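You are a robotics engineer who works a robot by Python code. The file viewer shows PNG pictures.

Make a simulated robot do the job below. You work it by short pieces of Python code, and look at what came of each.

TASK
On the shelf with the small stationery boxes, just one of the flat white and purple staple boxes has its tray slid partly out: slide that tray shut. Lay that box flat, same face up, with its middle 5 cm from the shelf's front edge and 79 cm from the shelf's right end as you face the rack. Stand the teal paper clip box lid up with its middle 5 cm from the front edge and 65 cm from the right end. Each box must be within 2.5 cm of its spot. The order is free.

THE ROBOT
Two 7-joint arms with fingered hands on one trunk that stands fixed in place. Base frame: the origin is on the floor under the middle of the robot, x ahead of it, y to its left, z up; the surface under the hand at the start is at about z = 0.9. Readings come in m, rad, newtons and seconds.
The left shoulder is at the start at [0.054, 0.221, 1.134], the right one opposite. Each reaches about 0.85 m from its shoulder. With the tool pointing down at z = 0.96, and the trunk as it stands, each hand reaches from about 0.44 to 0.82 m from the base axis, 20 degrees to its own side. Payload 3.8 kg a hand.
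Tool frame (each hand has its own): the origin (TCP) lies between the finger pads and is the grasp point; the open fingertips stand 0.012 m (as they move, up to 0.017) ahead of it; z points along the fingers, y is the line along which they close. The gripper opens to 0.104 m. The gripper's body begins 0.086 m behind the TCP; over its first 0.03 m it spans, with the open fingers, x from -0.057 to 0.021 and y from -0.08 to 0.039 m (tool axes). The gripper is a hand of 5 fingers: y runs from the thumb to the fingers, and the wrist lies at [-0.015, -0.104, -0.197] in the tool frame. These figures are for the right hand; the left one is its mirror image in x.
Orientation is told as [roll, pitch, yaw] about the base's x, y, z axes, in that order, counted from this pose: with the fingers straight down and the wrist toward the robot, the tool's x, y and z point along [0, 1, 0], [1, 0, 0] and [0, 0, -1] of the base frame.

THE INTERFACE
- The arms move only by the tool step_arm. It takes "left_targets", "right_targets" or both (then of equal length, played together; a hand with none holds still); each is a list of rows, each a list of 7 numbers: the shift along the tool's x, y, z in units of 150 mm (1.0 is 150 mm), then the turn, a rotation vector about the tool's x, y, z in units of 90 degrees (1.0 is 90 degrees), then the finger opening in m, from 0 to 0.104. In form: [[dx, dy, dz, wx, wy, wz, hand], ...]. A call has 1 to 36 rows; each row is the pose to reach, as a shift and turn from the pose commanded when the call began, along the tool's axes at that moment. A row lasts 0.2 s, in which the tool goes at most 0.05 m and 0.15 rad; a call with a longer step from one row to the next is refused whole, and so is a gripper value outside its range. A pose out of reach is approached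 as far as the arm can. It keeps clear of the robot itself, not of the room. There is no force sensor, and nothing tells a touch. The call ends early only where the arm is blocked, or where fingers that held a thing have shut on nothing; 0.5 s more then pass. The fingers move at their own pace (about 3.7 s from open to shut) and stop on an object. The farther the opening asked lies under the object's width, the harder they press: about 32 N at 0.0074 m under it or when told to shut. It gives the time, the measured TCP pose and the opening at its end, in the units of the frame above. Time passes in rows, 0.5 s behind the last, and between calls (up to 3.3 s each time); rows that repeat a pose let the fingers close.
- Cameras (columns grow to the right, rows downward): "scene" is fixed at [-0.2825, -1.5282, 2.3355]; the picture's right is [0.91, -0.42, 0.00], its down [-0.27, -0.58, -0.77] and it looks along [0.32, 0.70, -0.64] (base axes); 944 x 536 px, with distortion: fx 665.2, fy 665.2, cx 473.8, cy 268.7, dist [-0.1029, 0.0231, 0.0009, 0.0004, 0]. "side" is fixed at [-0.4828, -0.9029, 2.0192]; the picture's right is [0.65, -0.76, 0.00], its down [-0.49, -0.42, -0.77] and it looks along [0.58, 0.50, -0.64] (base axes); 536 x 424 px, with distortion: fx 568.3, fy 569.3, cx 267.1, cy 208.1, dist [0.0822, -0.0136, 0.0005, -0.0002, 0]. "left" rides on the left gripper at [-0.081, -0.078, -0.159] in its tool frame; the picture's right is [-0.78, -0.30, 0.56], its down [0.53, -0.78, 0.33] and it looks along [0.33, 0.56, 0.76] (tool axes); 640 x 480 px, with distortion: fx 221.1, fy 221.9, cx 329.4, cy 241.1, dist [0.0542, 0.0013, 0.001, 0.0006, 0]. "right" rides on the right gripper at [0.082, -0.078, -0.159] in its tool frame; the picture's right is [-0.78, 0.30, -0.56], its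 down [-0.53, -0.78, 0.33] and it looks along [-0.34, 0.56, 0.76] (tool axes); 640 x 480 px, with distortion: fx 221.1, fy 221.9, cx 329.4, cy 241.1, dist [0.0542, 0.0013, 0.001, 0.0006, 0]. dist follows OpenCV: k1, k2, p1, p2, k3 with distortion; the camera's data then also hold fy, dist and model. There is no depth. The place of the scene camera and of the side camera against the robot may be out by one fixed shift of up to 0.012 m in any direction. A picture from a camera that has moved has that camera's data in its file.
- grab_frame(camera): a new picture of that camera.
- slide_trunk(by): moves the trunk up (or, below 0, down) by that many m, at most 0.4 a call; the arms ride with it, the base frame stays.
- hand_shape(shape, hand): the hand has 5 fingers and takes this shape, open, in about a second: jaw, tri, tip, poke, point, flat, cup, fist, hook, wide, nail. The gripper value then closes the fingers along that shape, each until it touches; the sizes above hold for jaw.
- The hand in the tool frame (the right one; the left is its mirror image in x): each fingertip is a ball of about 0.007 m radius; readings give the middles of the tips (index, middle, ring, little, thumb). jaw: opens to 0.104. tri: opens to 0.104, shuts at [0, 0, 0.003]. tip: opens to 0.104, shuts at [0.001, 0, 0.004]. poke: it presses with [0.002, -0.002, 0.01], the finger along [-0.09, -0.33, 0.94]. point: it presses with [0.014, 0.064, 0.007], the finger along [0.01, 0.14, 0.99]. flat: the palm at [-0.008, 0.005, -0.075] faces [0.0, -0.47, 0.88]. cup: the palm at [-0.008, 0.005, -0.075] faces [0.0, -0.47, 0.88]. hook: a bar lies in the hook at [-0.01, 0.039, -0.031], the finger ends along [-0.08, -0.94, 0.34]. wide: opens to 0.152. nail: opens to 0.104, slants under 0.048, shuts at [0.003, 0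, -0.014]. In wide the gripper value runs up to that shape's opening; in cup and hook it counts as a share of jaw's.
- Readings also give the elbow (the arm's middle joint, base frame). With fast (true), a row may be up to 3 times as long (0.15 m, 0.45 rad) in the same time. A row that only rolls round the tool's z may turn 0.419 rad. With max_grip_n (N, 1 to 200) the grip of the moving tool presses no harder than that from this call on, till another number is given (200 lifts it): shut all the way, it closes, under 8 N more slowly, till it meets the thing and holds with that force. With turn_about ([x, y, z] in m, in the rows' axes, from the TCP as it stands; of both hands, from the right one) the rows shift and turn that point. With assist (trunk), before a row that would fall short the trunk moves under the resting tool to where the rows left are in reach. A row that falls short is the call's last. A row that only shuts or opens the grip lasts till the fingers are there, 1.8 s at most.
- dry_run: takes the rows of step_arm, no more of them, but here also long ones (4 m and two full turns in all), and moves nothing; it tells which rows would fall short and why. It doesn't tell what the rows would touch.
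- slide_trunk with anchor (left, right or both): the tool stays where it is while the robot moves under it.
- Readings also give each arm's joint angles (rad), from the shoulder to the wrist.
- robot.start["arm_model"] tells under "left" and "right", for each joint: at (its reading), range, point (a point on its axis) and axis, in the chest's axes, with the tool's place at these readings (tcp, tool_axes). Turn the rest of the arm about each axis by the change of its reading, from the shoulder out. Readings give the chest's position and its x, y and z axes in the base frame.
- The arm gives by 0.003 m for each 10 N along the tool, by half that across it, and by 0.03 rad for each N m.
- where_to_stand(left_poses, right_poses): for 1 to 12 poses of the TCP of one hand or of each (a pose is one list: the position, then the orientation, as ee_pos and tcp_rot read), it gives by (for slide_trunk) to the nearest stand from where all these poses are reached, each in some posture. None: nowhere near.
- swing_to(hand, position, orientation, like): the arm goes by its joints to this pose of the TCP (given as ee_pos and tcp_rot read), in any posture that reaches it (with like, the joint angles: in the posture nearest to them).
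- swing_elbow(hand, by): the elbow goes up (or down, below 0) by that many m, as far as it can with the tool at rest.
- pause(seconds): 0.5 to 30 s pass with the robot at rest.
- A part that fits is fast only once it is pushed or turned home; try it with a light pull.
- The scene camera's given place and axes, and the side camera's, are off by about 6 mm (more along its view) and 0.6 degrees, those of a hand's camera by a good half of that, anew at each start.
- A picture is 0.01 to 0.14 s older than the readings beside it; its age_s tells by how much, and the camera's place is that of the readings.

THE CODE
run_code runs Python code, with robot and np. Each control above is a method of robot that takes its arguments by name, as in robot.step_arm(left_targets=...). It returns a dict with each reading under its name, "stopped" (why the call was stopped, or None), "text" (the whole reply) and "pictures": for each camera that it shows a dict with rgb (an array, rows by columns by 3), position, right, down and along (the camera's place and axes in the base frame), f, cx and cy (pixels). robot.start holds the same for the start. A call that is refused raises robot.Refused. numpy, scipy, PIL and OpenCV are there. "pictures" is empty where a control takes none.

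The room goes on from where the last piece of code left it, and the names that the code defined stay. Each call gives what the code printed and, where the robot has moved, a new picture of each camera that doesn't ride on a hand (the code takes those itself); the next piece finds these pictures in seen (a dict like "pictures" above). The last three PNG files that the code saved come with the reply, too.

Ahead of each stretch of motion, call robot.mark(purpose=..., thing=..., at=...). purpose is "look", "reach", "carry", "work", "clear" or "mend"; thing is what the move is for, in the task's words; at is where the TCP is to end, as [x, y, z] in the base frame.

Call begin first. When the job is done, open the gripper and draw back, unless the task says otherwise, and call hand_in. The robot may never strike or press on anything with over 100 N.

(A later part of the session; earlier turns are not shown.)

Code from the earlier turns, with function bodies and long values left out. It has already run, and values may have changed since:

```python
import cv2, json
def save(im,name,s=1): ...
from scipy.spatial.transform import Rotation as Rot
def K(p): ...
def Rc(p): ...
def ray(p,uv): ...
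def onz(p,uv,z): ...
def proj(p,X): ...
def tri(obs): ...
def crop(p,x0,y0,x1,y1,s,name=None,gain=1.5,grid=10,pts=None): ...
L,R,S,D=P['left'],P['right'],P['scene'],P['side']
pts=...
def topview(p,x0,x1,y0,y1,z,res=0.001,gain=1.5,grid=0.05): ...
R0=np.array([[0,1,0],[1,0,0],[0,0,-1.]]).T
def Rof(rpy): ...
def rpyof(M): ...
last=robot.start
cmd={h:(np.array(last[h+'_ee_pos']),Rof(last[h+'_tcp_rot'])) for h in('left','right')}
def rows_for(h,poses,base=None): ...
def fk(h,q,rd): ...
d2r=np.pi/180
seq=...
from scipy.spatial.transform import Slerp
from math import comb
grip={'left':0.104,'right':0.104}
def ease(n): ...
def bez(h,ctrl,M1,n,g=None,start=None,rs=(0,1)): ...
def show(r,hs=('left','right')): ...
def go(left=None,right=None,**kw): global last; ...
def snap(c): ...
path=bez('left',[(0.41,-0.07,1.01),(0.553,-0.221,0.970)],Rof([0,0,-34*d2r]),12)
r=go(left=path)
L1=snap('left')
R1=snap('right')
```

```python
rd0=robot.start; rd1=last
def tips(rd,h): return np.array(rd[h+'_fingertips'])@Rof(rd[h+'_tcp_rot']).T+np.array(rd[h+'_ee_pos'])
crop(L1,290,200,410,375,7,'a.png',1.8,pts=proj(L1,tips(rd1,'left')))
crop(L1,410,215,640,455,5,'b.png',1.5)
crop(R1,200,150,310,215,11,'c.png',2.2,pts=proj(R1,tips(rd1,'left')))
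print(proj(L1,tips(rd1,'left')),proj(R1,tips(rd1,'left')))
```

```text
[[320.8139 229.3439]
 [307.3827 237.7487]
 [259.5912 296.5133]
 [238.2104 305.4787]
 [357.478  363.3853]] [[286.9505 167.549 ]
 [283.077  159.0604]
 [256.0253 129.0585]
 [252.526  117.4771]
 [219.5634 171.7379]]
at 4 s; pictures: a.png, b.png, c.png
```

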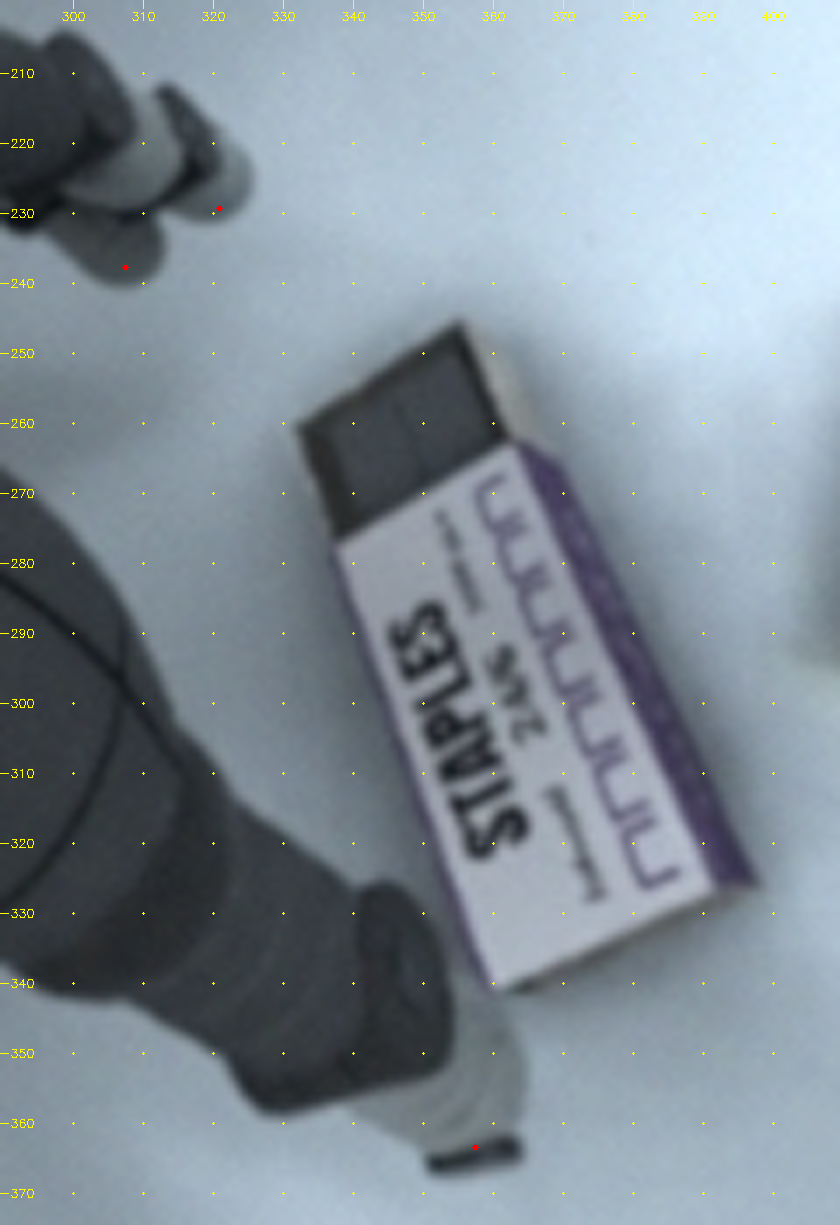

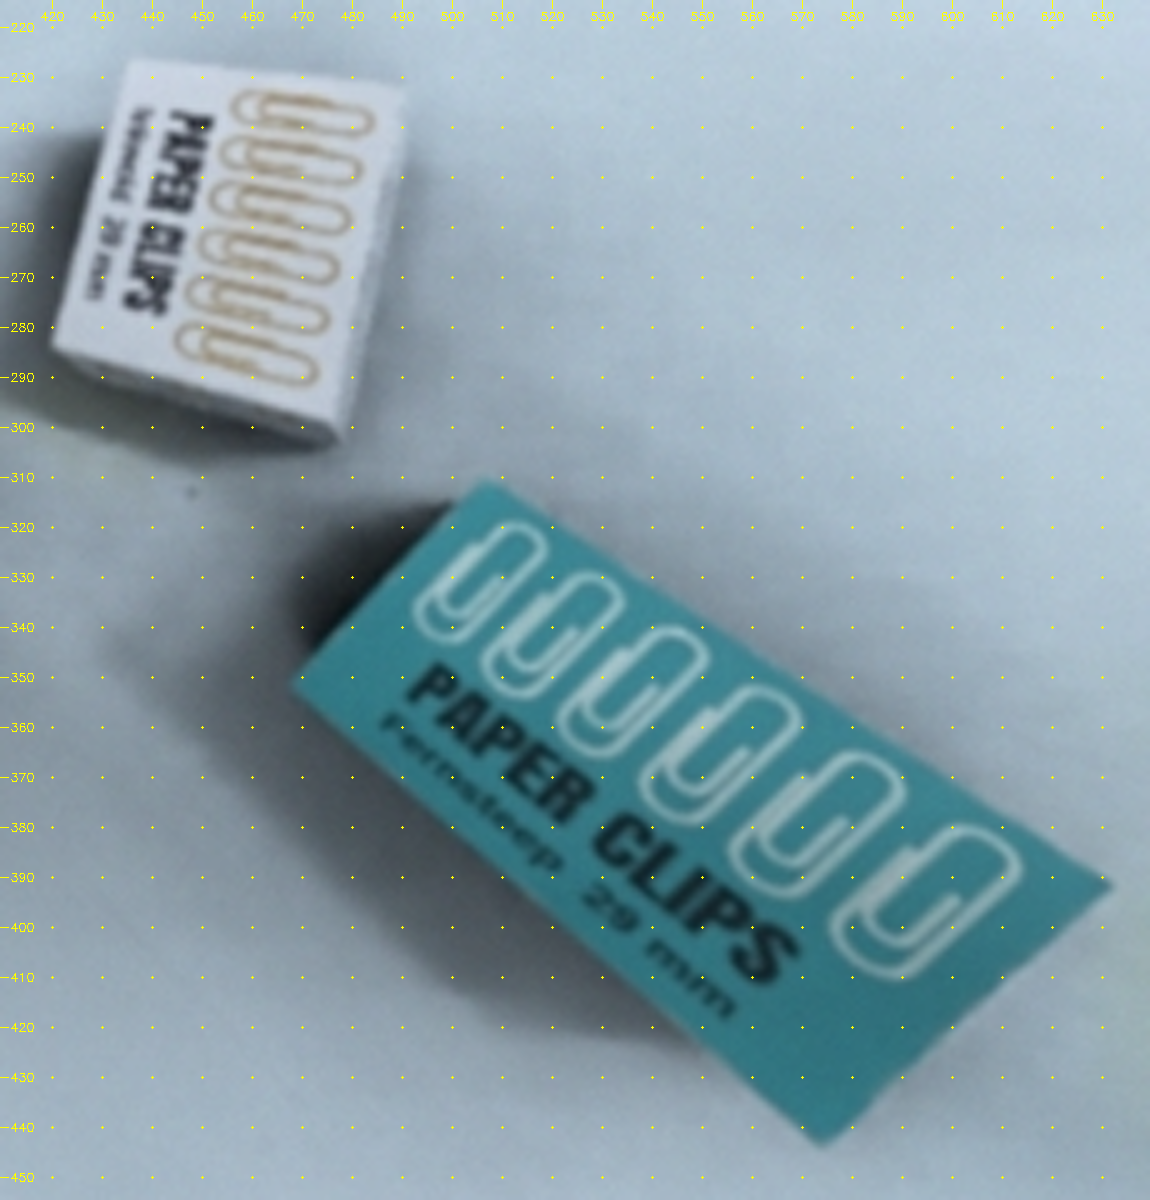

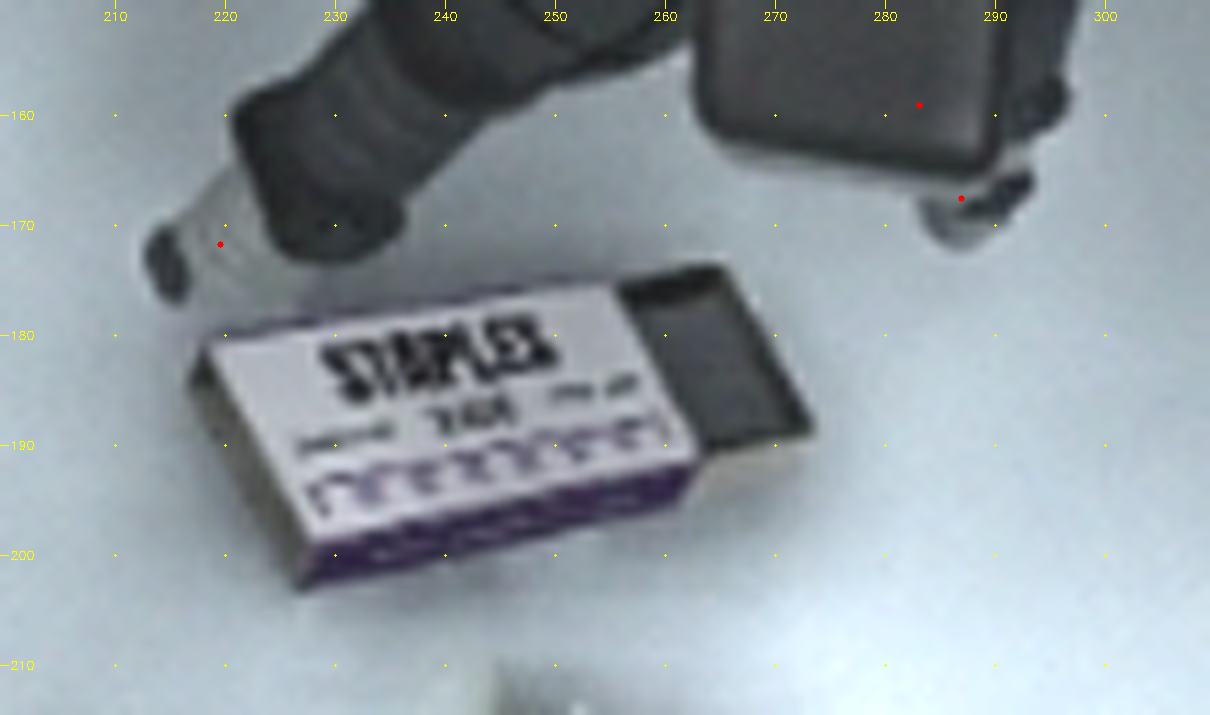

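```python
from scipy.optimize import least_squares
def corr(p,e):
    q=dict(p);M=Rc(p); q['position']=np.array(p['position'])+M.T@e[:3]
    M2=Rot.from_rotvec(e[3:]).as_matrix()@M; q['right'],q['down'],q['along']=M2; return q
def boxpt(b,sx,sy,z,ext=0):
    c,s=np.cos(b[2]),np.sin(b[2]);a=sx*b[3]/2+ext;w=sy*b[4]/2
    return np.array([b[0]+c*a-s*w,b[1]+s*a+c*w,z])
def model(x):
    z0=x[0];s=x[1:7];ext=x[7];t=x[8:14];w=np.r_[x[14:17],t[3:]];m={}
    for n,(a,b) in {'NL':(-1,1),'NR':(-1,-1),'FR':(1,-1),'FL':(1,1)}.items():
        m['s'+n]=boxpt(s,a,b,z0+s[5]);m['s'+n+'b']=boxpt(s,a,b,z0)
    m['trL']=boxpt(s,1,0.95,z0+s[5]-0.001,ext);m['trR']=boxpt(s,1,-0.95,z0+s[5]-0.001,ext)
    for n,(a,b) in {'D':(-1,1),'C':(-1,-1),'B':(1,-1),'A':(1,1)}.items():
        m['t'+n]=boxpt(t,a,b,z0+t[5]);m['t'+n+'b']=boxpt(t,a,b,z0)
    for n,(a,b) in {'1':(-1,1),'2':(-1,-1),'3':(1,-1),'4':(1,1)}.items(): m['w'+n]=boxpt(w,a,b,z0+w[5])
    m['seamF']=np.array([x[17],x[18],z0]);m['seamB']=np.array([x[19],x[18],z0]);m['cornI']=np.array([x[17],x[20],z0]);m['cornF']=np.array([x[21],x[20],z0])
    return m
obs=[]
for k,(a,b,c) in pts.items():
    obs+=[(0,L,k,a,0.7),(1,R,k,b,0.7)]
    if c: obs.append((2,S,k,c,0.7))
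for k,uv in dict(sNL=(359.3,341.5),sNR=(393,326.5),sFR=(364,262),sFL=(336.5,277.7),sNRb=(398.3,326.5),sFRb=(370,266.3),trL=(331.7,260.5),trR=(355.5,245),tA=(467.3,351.5),tB=(507,309.5),tC=(632.5,391.5),tD=(574,444.5),w1=(419.7,284),w2=(476,299.5),w3=(491,232),w4=(435.5,226)).items(): obs.append((0,L1,k,uv,0.7))
obs+=[(1,R,'cornF',(425.3,413.5),1),(1,R,'cornI',(425.3,404),1),(1,R,'seamF',(-5,212),2),(1,R,'seamB',(239.5,60),1.5),(0,L,'seamF',(438.5,304.5),1),(0,L,'seamB',(336.5,136.5),1.5),(3,D,'seamF',(232,239.5),1),(3,D,'cornF',(464.5,390),1)]
T1=tips(rd1,'left');TR=tips(rd1,'right')
obs+=[(0,L1,T1[0],(319,224.6),1),(0,L1,T1[1],(306.3,233.8),1),(0,L1,T1[4],(355.3,356),2),(1,R1,T1[4],(219,171.5),1),(1,R1,T1[0],(287,168),1)]
def res(x):
    m=model(x);E=x[22:].reshape(4,6);r=[]
    for ci,p,k,uv,sg in obs:
        X=m[k] if isinstance(k,str) else k
        r+=list((proj(corr(p,E[ci]),X)[0]-uv)/sg)
    for ci in range(4):
        r+=list(E[ci,:3]/(0.003 if ci<2 else 0.009))+list(E[ci,3:]/(0.006 if ci<2 else 0.01))
    return np.array(r)
x0=np.r_[0.9,0.544,-0.215,-0.59,0.068,0.037,0.016,0.022,0.422,-0.24,-0.21,0.052,0.037,0.029,0.485,-0.284,-1.35,0.352,-0.051,0.84,-0.765,0.338,np.zeros(24)]
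sol=least_squares(res,x0,x_scale=0.01,loss='soft_l1');x=sol.x;sd=np.sqrt(np.diag(np.linalg.inv(sol.jac.T@sol.jac)))
print('z0',x[0],sd[0]);print('staple',x[1:8],x[3]/d2r,sd[1:8]);print('teal',x[8:14],x[10]/d2r);print('white',x[14:17]);print('shelf',x[17:22],sd[17:22]);E=x[22:].reshape(4,6);print(E);print(np.sqrt(np.mean(sol.fun**2)))
for o,rr in zip(obs,sol.fun[:2*len(obs)].reshape(-1,2)):
    if np.abs(rr).max()>1.5: print(o[0],o[2],rr)
m=model(x);Mt=Rof(rd1['left_tcp_rot'])
for k in['sNL','sNR','trL','trR']: print(k,m[k],Mt.T@(m[k]-rd1['left_ee_pos']))
```

```text
z0 0.8967673449261946 0.0022873436691438725
staple [ 0.5463 -0.2136 -0.5995  0.0686  0.0369  0.0148  0.0242] -34.34754013650881 [0.0017 0.0007 0.0053 0.0007 0.0005 0.0009 0.0007]
teal [ 0.4237 -0.2398 -0.2126  0.0522  0.0382  0.0284] -12.183444063974205
white [ 0.4862 -0.2832 -1.3619]
shelf [ 0.3526 -0.05    0.8451 -0.7663  0.3372] [0.0017 0.0017 0.0063 0.0039 0.0024]
[[ 0.0027  0.004   0.0002  0.001   0.0048  0.0024]
 [ 0.0006 -0.0014  0.0003  0.0012  0.0014 -0.0053]
 [-0.0012  0.0028  0.0005  0.0097  0.0044 -0.0033]
 [-0.0008  0.0012 -0.0002  0.0022  0.0014 -0.0005]]
0.530710000713358
1 tC [ 1.8167 -0.2915]
0 w3 [ 1.6074 -0.2865]
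0 seamF [-0.2273 -2.3026]
1 [ 0.5031 -0.1854  0.9681] [0.0511 1.5059]
sNL [ 0.5284 -0.179   0.9116] [ 0.0203 -0.0425  0.0585]
sNR [ 0.5076 -0.2095  0.9116] [-0.0166 -0.0427  0.0585]
trL [ 0.6046 -0.2322  0.9106] [0.019  0.0503 0.0595]
trR [ 0.5848 -0.2612  0.9106] [-0.0161  0.0502  0.0595]
at 4 s; pictures: none, as the robot has not moved
```

```python
tgt=np.array(rd1['left_ee_pos'])+Mt@np.array([0.001,0.0042,0]);tgt[2]=0.9165
off=cmd['left'][0]-np.array(rd1['left_ee_pos']);print(tgt,off)
tc=tgt+off
path=bez('left',[(tc[0],tc[1],0.95),tc],Rof([0,0,-34.2*d2r]),6)
r=go(left=path);rd2=r
L2=snap('left');R2=snap('right')
ks=['sNL','sNR','sFR','sFL','sNRb','sFRb','trL','trR']
crop(L2,280,190,440,380,6,'a.png',1.8,pts=proj(corr(L2,E[0]),[m[k] for k in ks]+list(tips(r,'left')[[0,1,4]])))
crop(R2,195,155,305,225,11,'b.png',2.2,pts=proj(corr(R2,E[1]),tips(r,'left')[[0,1,4]]))
save(np.clip(L2['rgb']*1.5,0,255).astype(np.uint8),'c.png',2)
```

```text
[ 0.5563 -0.2211  0.9165] [ 0.0007 -0.0014 -0.0001]
t 5.4 stopped None
left [0.5578, -0.2237, 0.9159] [ -0.2  -0.2 -34. ] gap 0.1019 elbow [0.3382, 0.1478, 1.1257] q [1.695, -0.157, -1.602, 1.059, 1.134, -1.021, 0.752] 
 tips [[-0.008, 0.0578, 0.0029], [0.0094, 0.0593, 0.0029], [0.0247, -0.007, -0.055], [0.0369, -0.0083, -0.0623], [0.0007, -0.0599, 0.002]] cmd [ 0.557  -0.2225  0.9164]
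chest [0.0157, -0.0003, 1.1414]
at 5 s; pictures: scene, side, a.png, b.png, c.png
```

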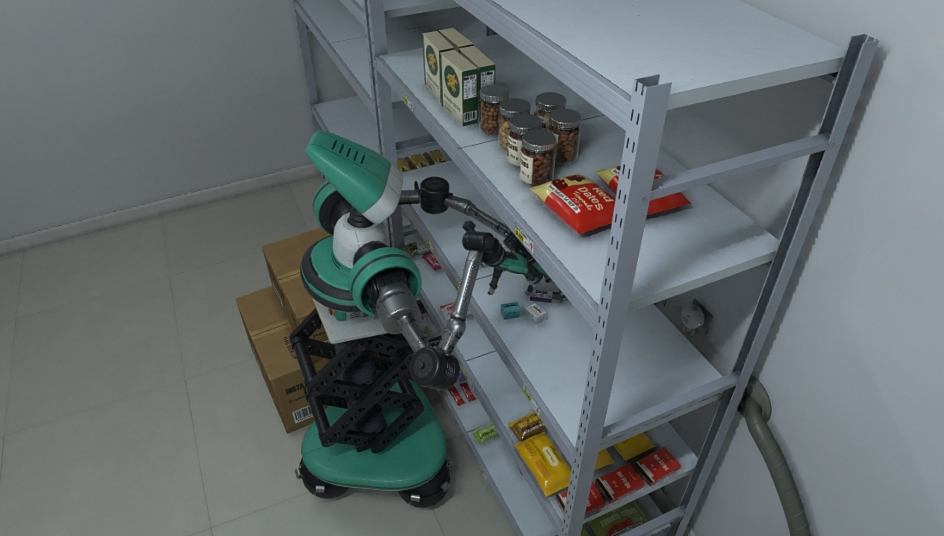

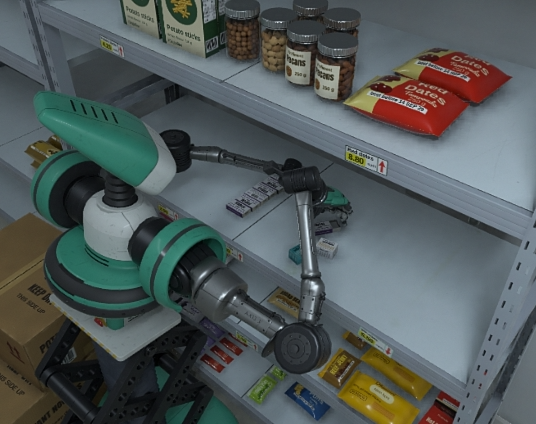

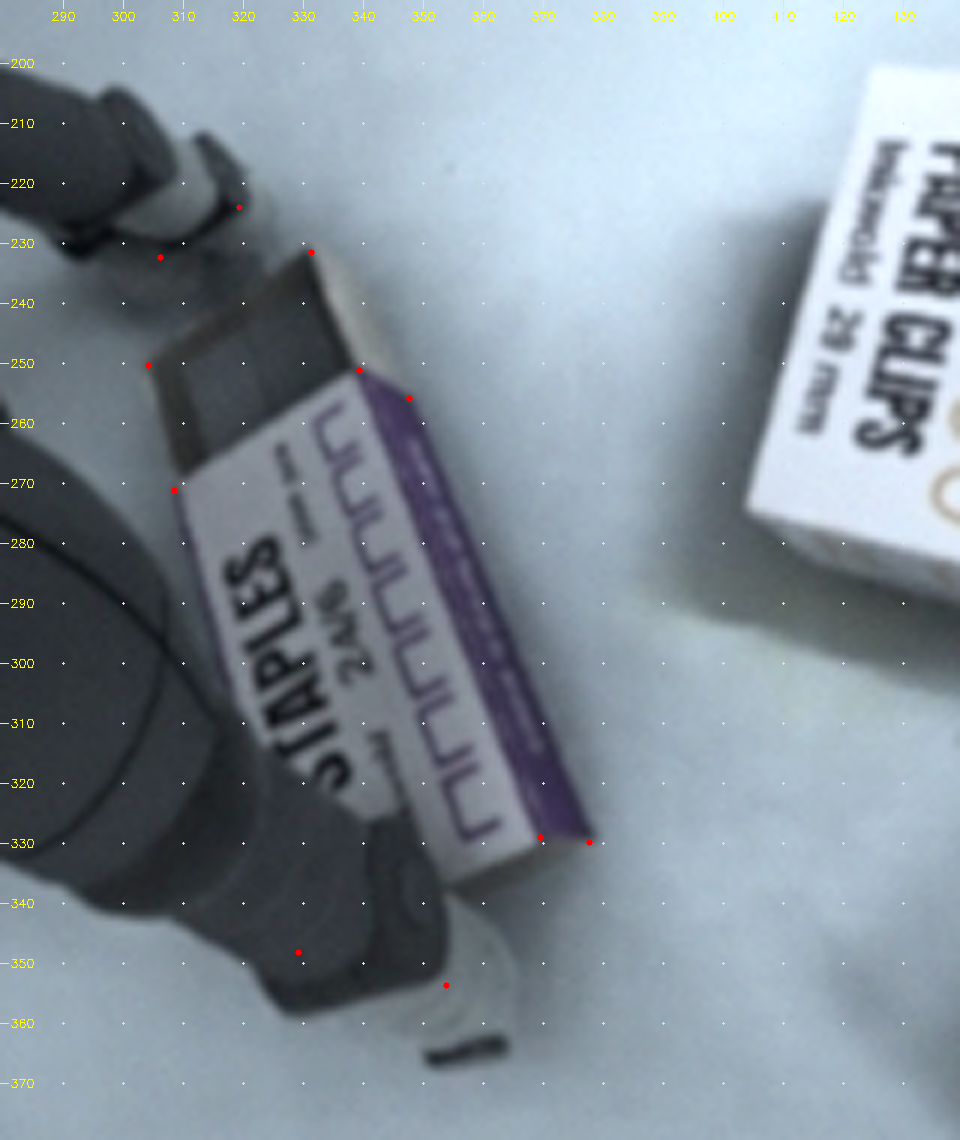

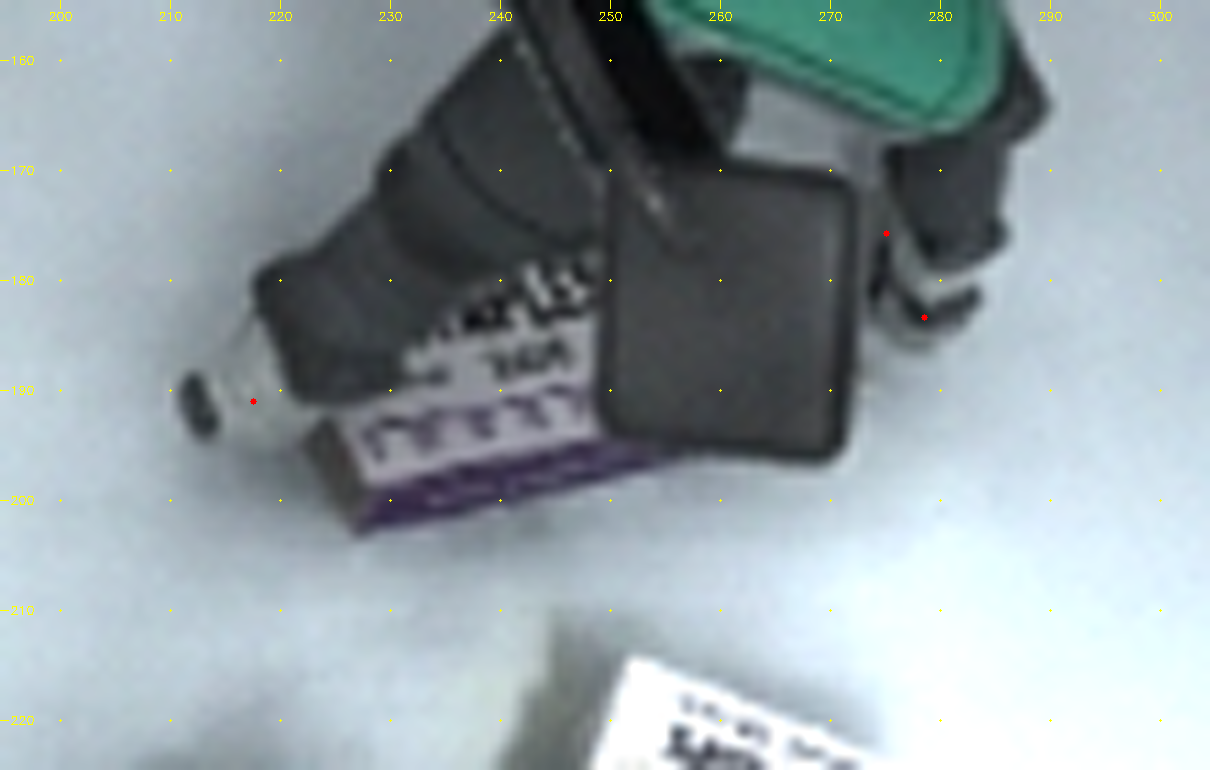

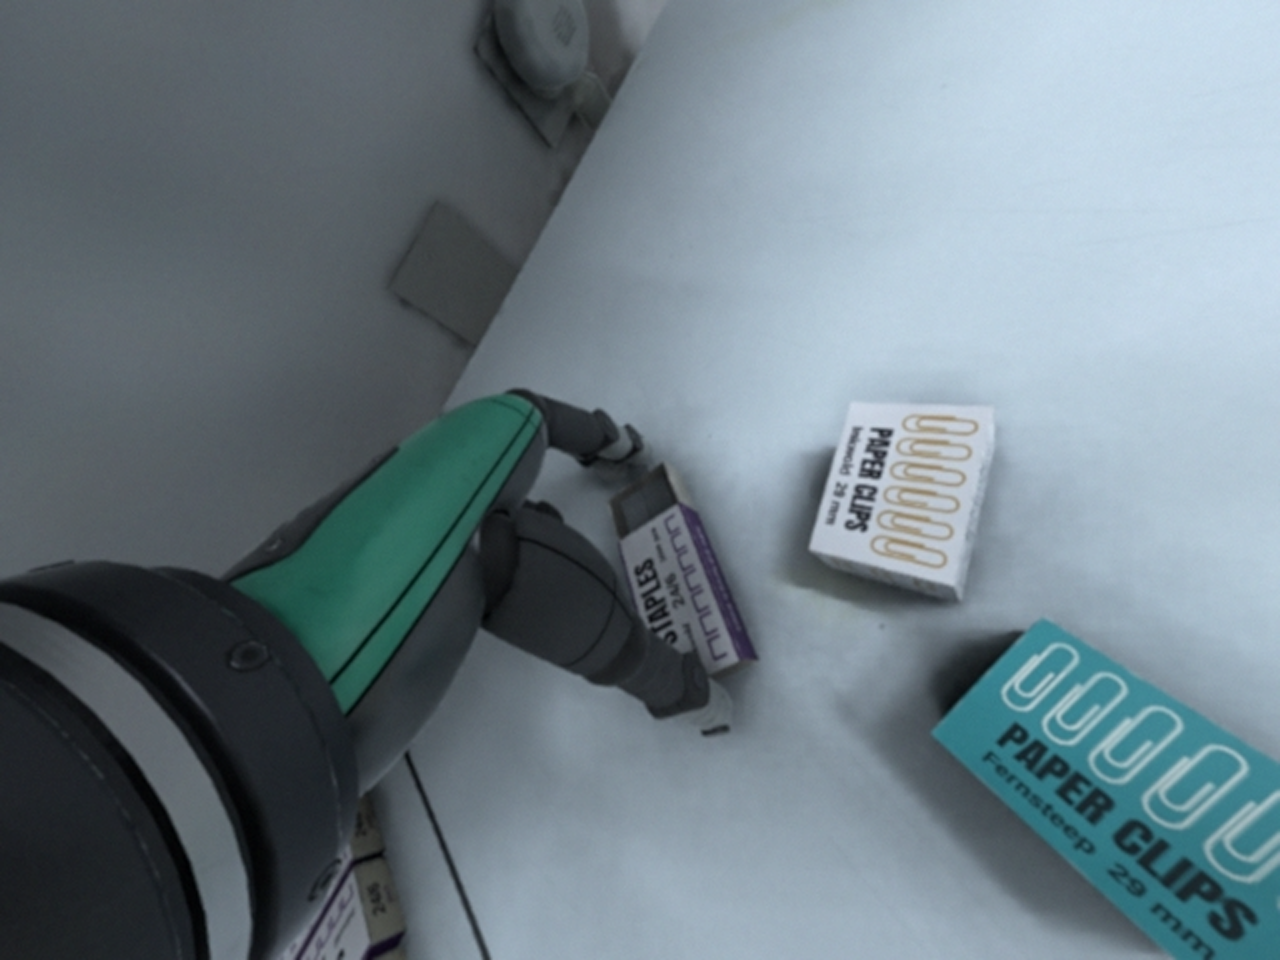

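```python
for k,uv in dict(sNR=(369.5,329),sFR=(339.3,250.3),sFL=(308.3,270),sNRb=(378.3,329.5),sFRb=(348,255.3),trL=(303.7,249.5),trR=(331.3,230.5),w1=(403.7,274.3),w4=(424.5,200.7),tA=(465.7,367),tB=(522,309)).items(): obs.append((0,L2,k,uv,0.7))
T2=tips(rd2,'left');obs+=[(1,R2,T2[4],(217,190.5),1),(1,R2,T2[0],(278,183),1)]
sol=least_squares(res,x,x_scale=0.01,loss='soft_l1');x=sol.x;sd=np.sqrt(np.diag(np.linalg.inv(sol.jac.T@sol.jac)))
print('z0',x[0],sd[0]);print('staple',x[1:8],x[3]/d2r,sd[1:8]);print('teal',x[8:14],x[10]/d2r);print('white',x[14:17]);print('shelf',x[17:22],sd[17:22]);E=x[22:].reshape(4,6);print(E);print(np.sqrt(np.mean(sol.fun**2)))
m=model(x);Mt=Rof(rd2['left_tcp_rot'])
for k in['sNL','sNR','trL','trR','sNRb']: print(k,m[k],Mt.T@(m[k]-rd2['left_ee_pos']))
```

```text
z0 0.8981396090541338 0.0021582039751148288
staple [ 0.5455 -0.2145 -0.5981  0.0684  0.0367  0.015   0.024 ] -34.266219808859134 [0.0016 0.0006 0.0045 0.0006 0.0004 0.0007 0.0006]
teal [ 0.4233 -0.2406 -0.2114  0.0515  0.0379  0.0287] -12.109488804463181
white [ 0.486  -0.2838 -1.36  ]
shelf [ 0.3526 -0.0519  0.8415 -0.7669  0.3378] [0.0017 0.0017 0.0064 0.0038 0.0024]
[[ 0.0015  0.0032  0.0006  0.0039 -0.0016  0.0065]
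 [ 0.0008 -0.0018  0.0005  0.0019 -0.     -0.0034]
 [-0.0005  0.0024  0.0019  0.0098  0.0047 -0.0024]
 [-0.0005  0.001   0.0005  0.0021  0.0009  0.0002]]
0.7237224514835564
sNL [ 0.5276 -0.1801  0.9132] [ 0.0193 -0.0495  0.0025]
sNR [ 0.5069 -0.2104  0.9132] [-0.0175 -0.0496  0.0026]
trL [ 0.6035 -0.2328  0.9122] [0.018  0.0429 0.0039]
trR [ 0.5838 -0.2617  0.9122] [-0.0169  0.0428  0.004 ]
sNRb [ 0.5069 -0.2104  0.8981] [-0.0174 -0.0497  0.0176]
at 5 s; pictures: none, as the robot has not moved
```

```python
p,M=cmd['left'];p2=p+M@np.array([0,-0.002,0.0015])
robot.mark(purpose="work",thing="tray of the staple box",at=[float(v) for v in p2])
path=[(p2,M,0.096),(p2,M,0.062)]
r=go(left=path,max_grip_n=10);rd3=r
print(r['text'])
L3=snap('left');R3=snap('right')
crop(L3,280,190,440,380,6,'a.png',1.8)
crop(R3,195,155,305,225,11,'b.png',2.2)
```

```text
t 7.1 stopped None
left [0.5563, -0.2221, 0.9134] [ -0.2  -0.2 -34. ] gap 0.0736 elbow [0.335, 0.1473, 1.1254] q [1.695, -0.152, -1.606, 1.072, 1.131, -1.021, 0.761] 
 tips [[-0.0094, 0.0371, 0.0039], [0.0088, 0.0389, 0.0039], [0.0238, -0.0068, -0.0607], [0.0361, -0.0062, -0.0667], [-0.0009, -0.0415, 0.0053]] cmd [ 0.5554 -0.2214  0.9149]
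chest [0.0158, -0.0003, 1.1414]
clock: 7.1
left_ee_pos: [0.5563, -0.2221, 0.9134]
left_tcp_rot: [-0.003, -0.003, -0.594]
left_finger_gap: 0.0736
left_shape: tri
left_fingertips: [[-0.0094, 0.0371, 0.0039], [0.0088, 0.0389, 0.0039], [0.0238, -0.0068, -0.0607], [0.0361, -0.0062, -0.0667], [-0.0009, -0.0415, 0.0053]]
left_joint angles: [1.695, -0.152, -1.606, 1.072, 1.131, -1.021, 0.761]
left_elbow: [0.335, 0.1473, 1.1254]
right_ee_pos: [0.3682, -0.3338, 1.1172]
right_tcp_rot: [0.001, 0.001, 0.0]
right_finger_gap: 0.1038
right_shape: jaw
right_fingertips: [[0.0059, 0.0573, 0.0025], [-0.0111, 0.0588, 0.004], [-0.0283, 0.0596, -0.0006], [-0.0431, 0.0566, -0.0186], [-0.0004, -0.0588, 0.0017]]
right_joint angles: [0.063, 1.388, 0.853, 2.32, -1.599, 1.742, -2.525]
right_elbow: [0.0722, -0.5109, 1.1027]
left joints allow a turn about the tool's z of: [0.873, -0.698]
trunk travel left (down, up): [-0.213, 0.243]
chest position: [0.0158, -0.0003, 1.1414]
chest axes: [[0.988, 0.0, -0.1545], [0.0, 1.0, 0.0002], [0.1545, -0.0002, 0.988]]
at 7 s; pictures: scene, side, a.png, b.png
```

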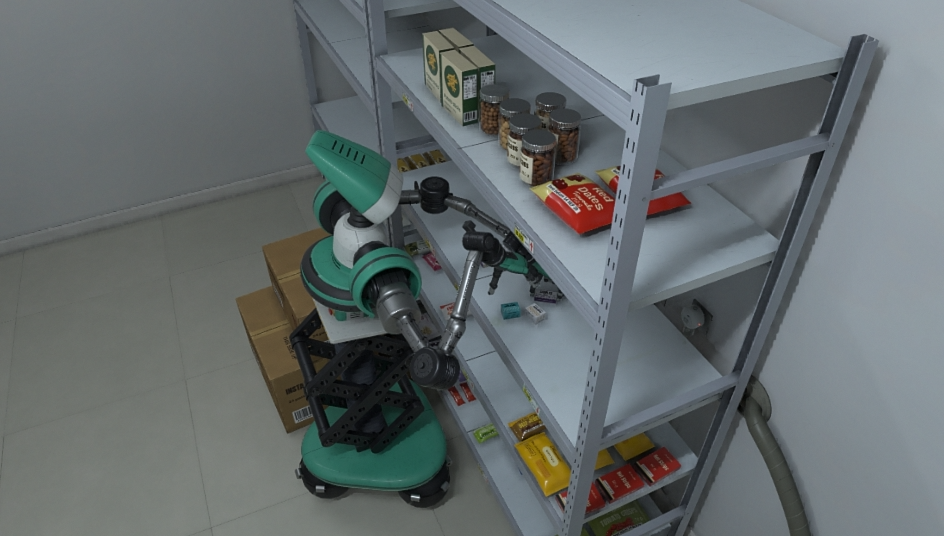

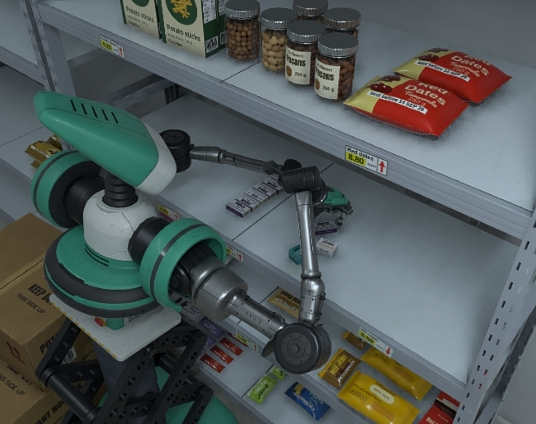

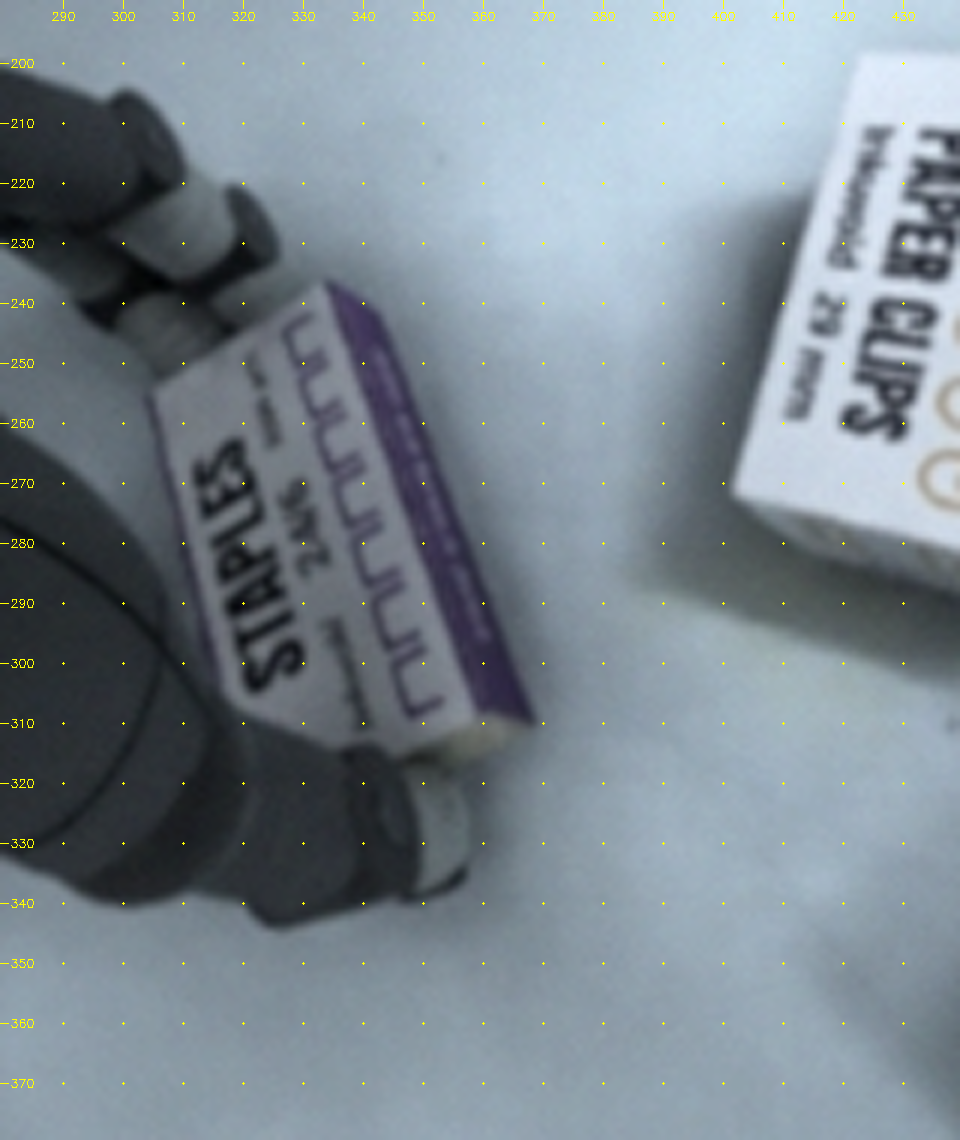

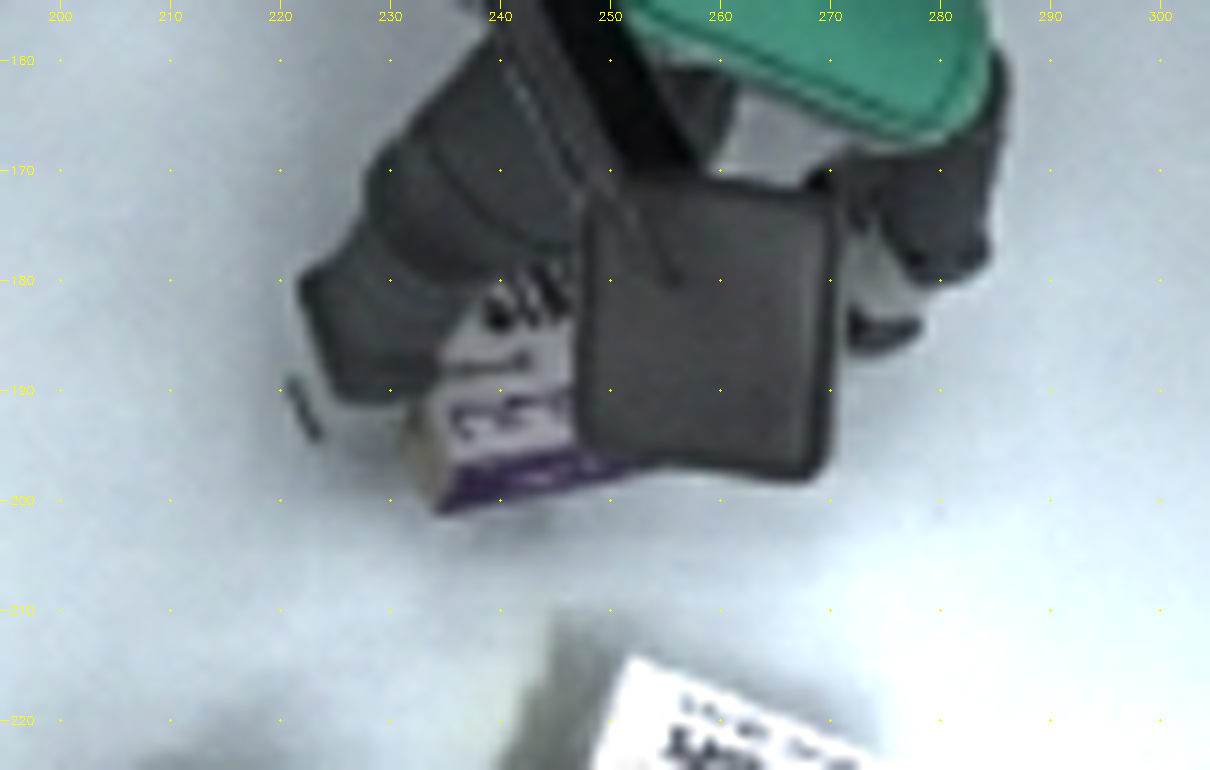

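```python
print('row front',onz(corr(L,E[0]),(356,284.5),x[0]),onz(corr(L,E[0]),(386.5,267.5),x[0]))
p,M=cmd['left'];q=np.array([0.392,0.022,0.9145])
path=bez('left',[p+[0,0,0.06],p+[0,0,0.08],q+[0,0,0.08],q+[0,0,0.06],q],Rof([0,0,-90*d2r]),22,rs=(0.1,0.85))
print(max(np.linalg.norm(a[0]-b[0]) for a,b in zip(path,path[1:])))
t=robot.dry_run(left_targets=rows_for('left',path))['text'];print(t)
if t.startswith('every row'):
    robot.mark(purpose="carry",thing="staple box",at=[float(v) for v in q])
    r=go(left=path);rd4=r
    L4=snap('left');R4=snap('right')
    save(np.clip(L4['rgb']*1.5,0,255).astype(np.uint8),'a.png',2)
    crop(L4,280,190,440,380,6,'b.png',1.6)
```

```text
row front [0.4397 0.0617 0.8981] [ 0.4395 -0.006   0.8981]
0.034538858264484794
every row is in reach
left fingertips at the last pose, as now bent (base frame): [[0.383, -0.015, 0.91], [0.401, -0.017, 0.91], [0.416, 0.029, 0.975], [0.428, 0.029, 0.981], [0.392, 0.064, 0.91]]
t 11.8 stopped None
left [0.3921, 0.0214, 0.9153] [ -0.1  -0.1 -89.9] gap 0.063 elbow [0.2598, 0.4234, 1.09] q [1.489, 0.855, -1.386, 2.082, 1.686, -1.049, -0.421] 
 tips [[-0.0097, 0.0355, 0.0044], [0.0089, 0.0369, 0.004], [0.0251, -0.0063, -0.0625], [0.0362, -0.0073, -0.068], [0.0, -0.0432, 0.0034]] cmd [0.392  0.022  0.9145]
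chest [0.0159, -0.0002, 1.1411]
at 12 s; pictures: scene, side, a.png, b.png
```

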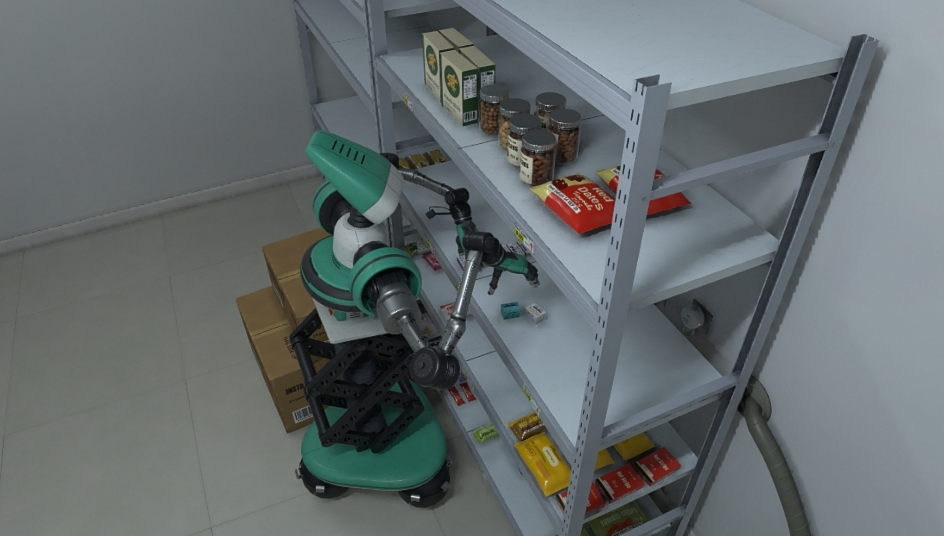

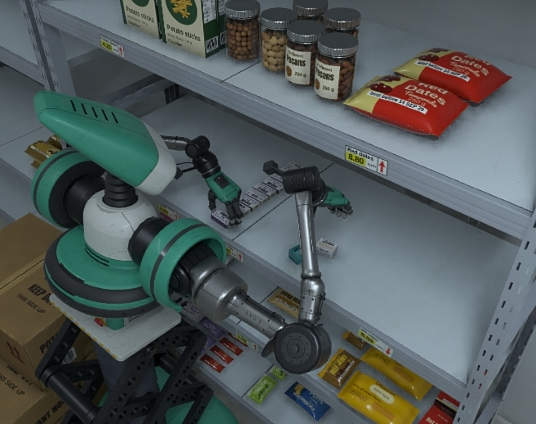

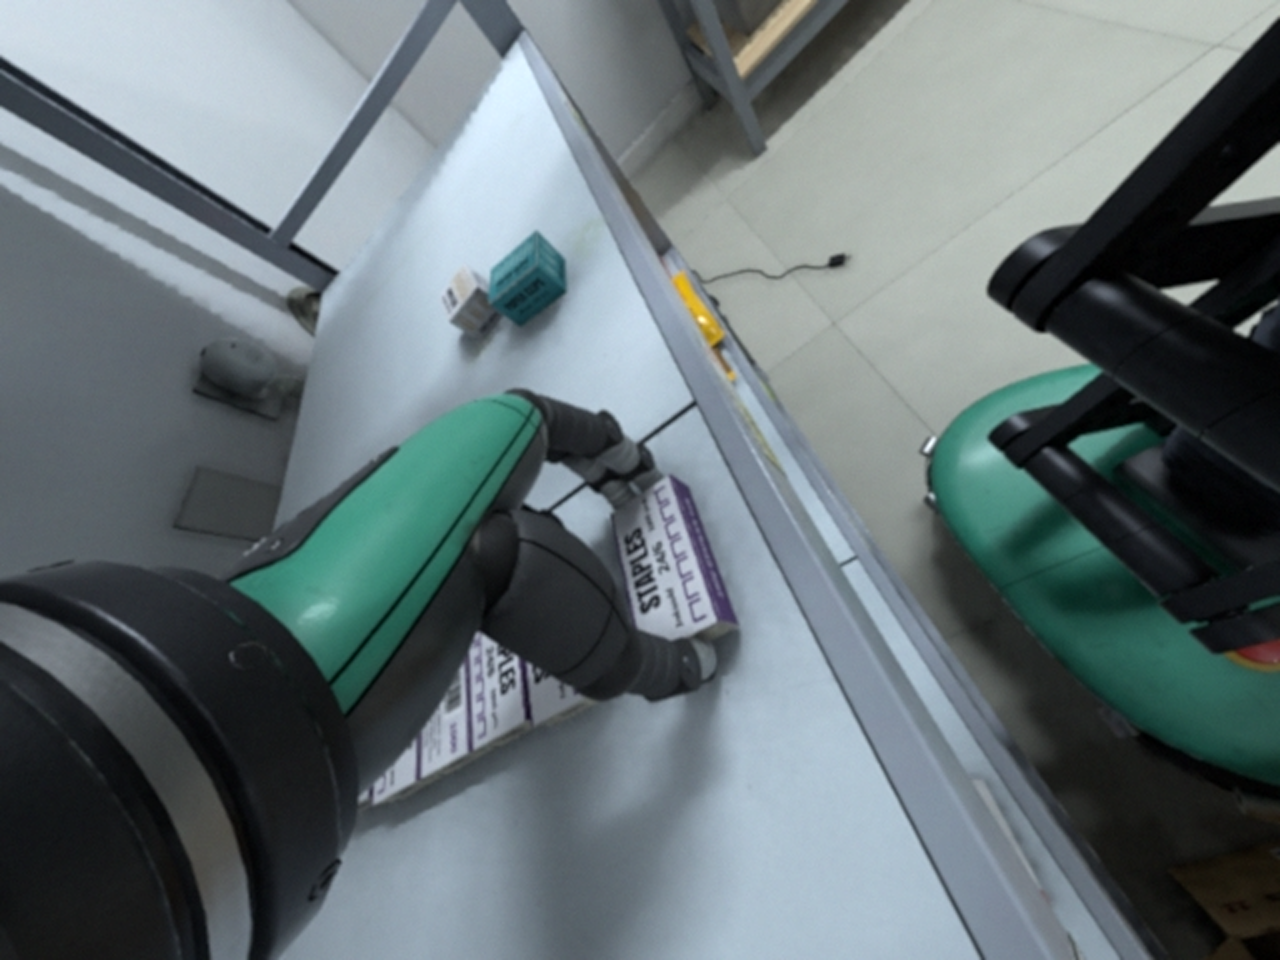

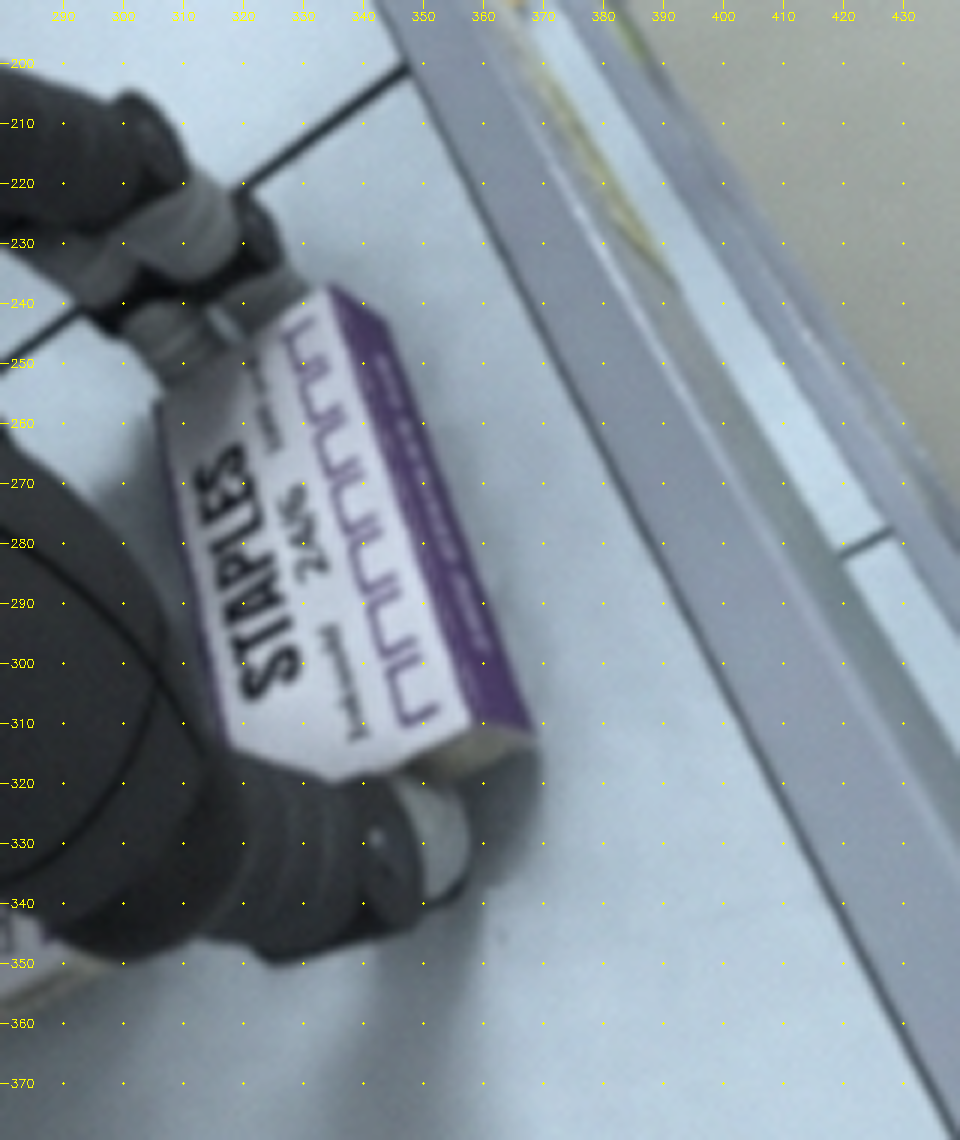

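```python
def avg(c,n=6):
    ps=[snap(c) for _ in range(n)];q=dict(ps[-1]);q['rgb']=np.mean([a['rgb'].astype(float) for a in ps],0).round().astype(np.uint8);return q
L4a=avg('left');R4a=avg('right')
im=crop(L4a,205,100,300,180,12,None,2.2,grid=0)
Mr=cv2.getRotationMatrix2D((570,480),-45,1);save(cv2.warpAffine(im,Mr,(1140,960)),'a.png')
crop(R4a,180,200,290,280,11,'b.png',2.4,grid=0)
c4=corr(L4,E[0])
print('corner',onz(c4,(262,14.5),x[0]),'seam',onz(c4,(347.5,200.7),x[0]),'front',onz(c4,(400,270),x[0]),'inner',onz(c4,(400,303),x[0]))
tcn=np.array([0.4233,-0.2406,0.92]);tg=np.array([0.393,-0.117,0.92]);up=np.array([0,0,0.06])
for yaw,y2 in((78,90),(78,0),(-12,0),(-102,-90)):
    seq=bez('right',[(0.40,-0.29,1.0),tcn+up],Rof([0,0,yaw*d2r]),14)+[(tcn,Rof([0,0,yaw*d2r]),.06),(tcn+up,Rof([0,0,yaw*d2r]),.06),(tg+up,Rof([0,0,y2*d2r]),.06),(tg,Rof([0,0,y2*d2r]),.06)]
    print('right',yaw,y2,robot.dry_run(right_targets=rows_for('right',seq))['text'].split('\n')[0])
for yaw,y2 in((-102,-90),(-102,0),(-12,0)):
    seq=[(cmd['left'][0]+up,cmd['left'][1],.08),(tcn+up,Rof([0,0,yaw*d2r]),.06),(tcn,Rof([0,0,yaw*d2r]),.06),(tcn+up,Rof([0,0,yaw*d2r]),.06),(tg+up,Rof([0,0,y2*d2r]),.06),(tg,Rof([0,0,y2*d2r]),.06)]
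    print('left',yaw,y2,robot.dry_run(left_targets=rows_for('left',seq))['text'].split('\n')[0])
```

```text
corner [ 0.3434 -0.7655  0.8981] seam [ 0.3528 -0.0539  0.8981] front [0.3396 0.0377 0.8981] inner [0.3514 0.0598 0.8981]
right 78 90 right hand would fall short: row 6, 7, 8, 9, 10, 11, 12, 13, 14, 15, 16, 17, 18 (row 6: joint 7 at its end (1 is at the shoulder); short by 0.007 m and 0.052 rad; another posture of the arm reaches the last pose; with assist the robot looks for a place from which the rows are in reach)
right 78 0 right hand would fall short: row 6, 7, 8, 9, 10, 11, 12, 13, 14, 15, 16, 17 (row 6: joint 7 at its end (1 is at the shoulder); short by 0.007 m and 0.052 rad; another posture of the arm reaches the last pose; with assist the robot looks for a place from which the rows are in reach)
right -12 0 every row is in reach
right -102 -90 right hand would fall short: row 17, 18 (row 17: joint 2, 6 at its end (1 is at the shoulder); short by 0.033 m and 0.052 rad; another posture of the arm reaches the last pose; with assist the robot looks for a place from which the rows are in reach)
left -102 -90 every row is in reach
left -102 0 every row is in reach
left -12 0 every row is in reach
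at 12 s; pictures: scene, side, a.png, b.png
```

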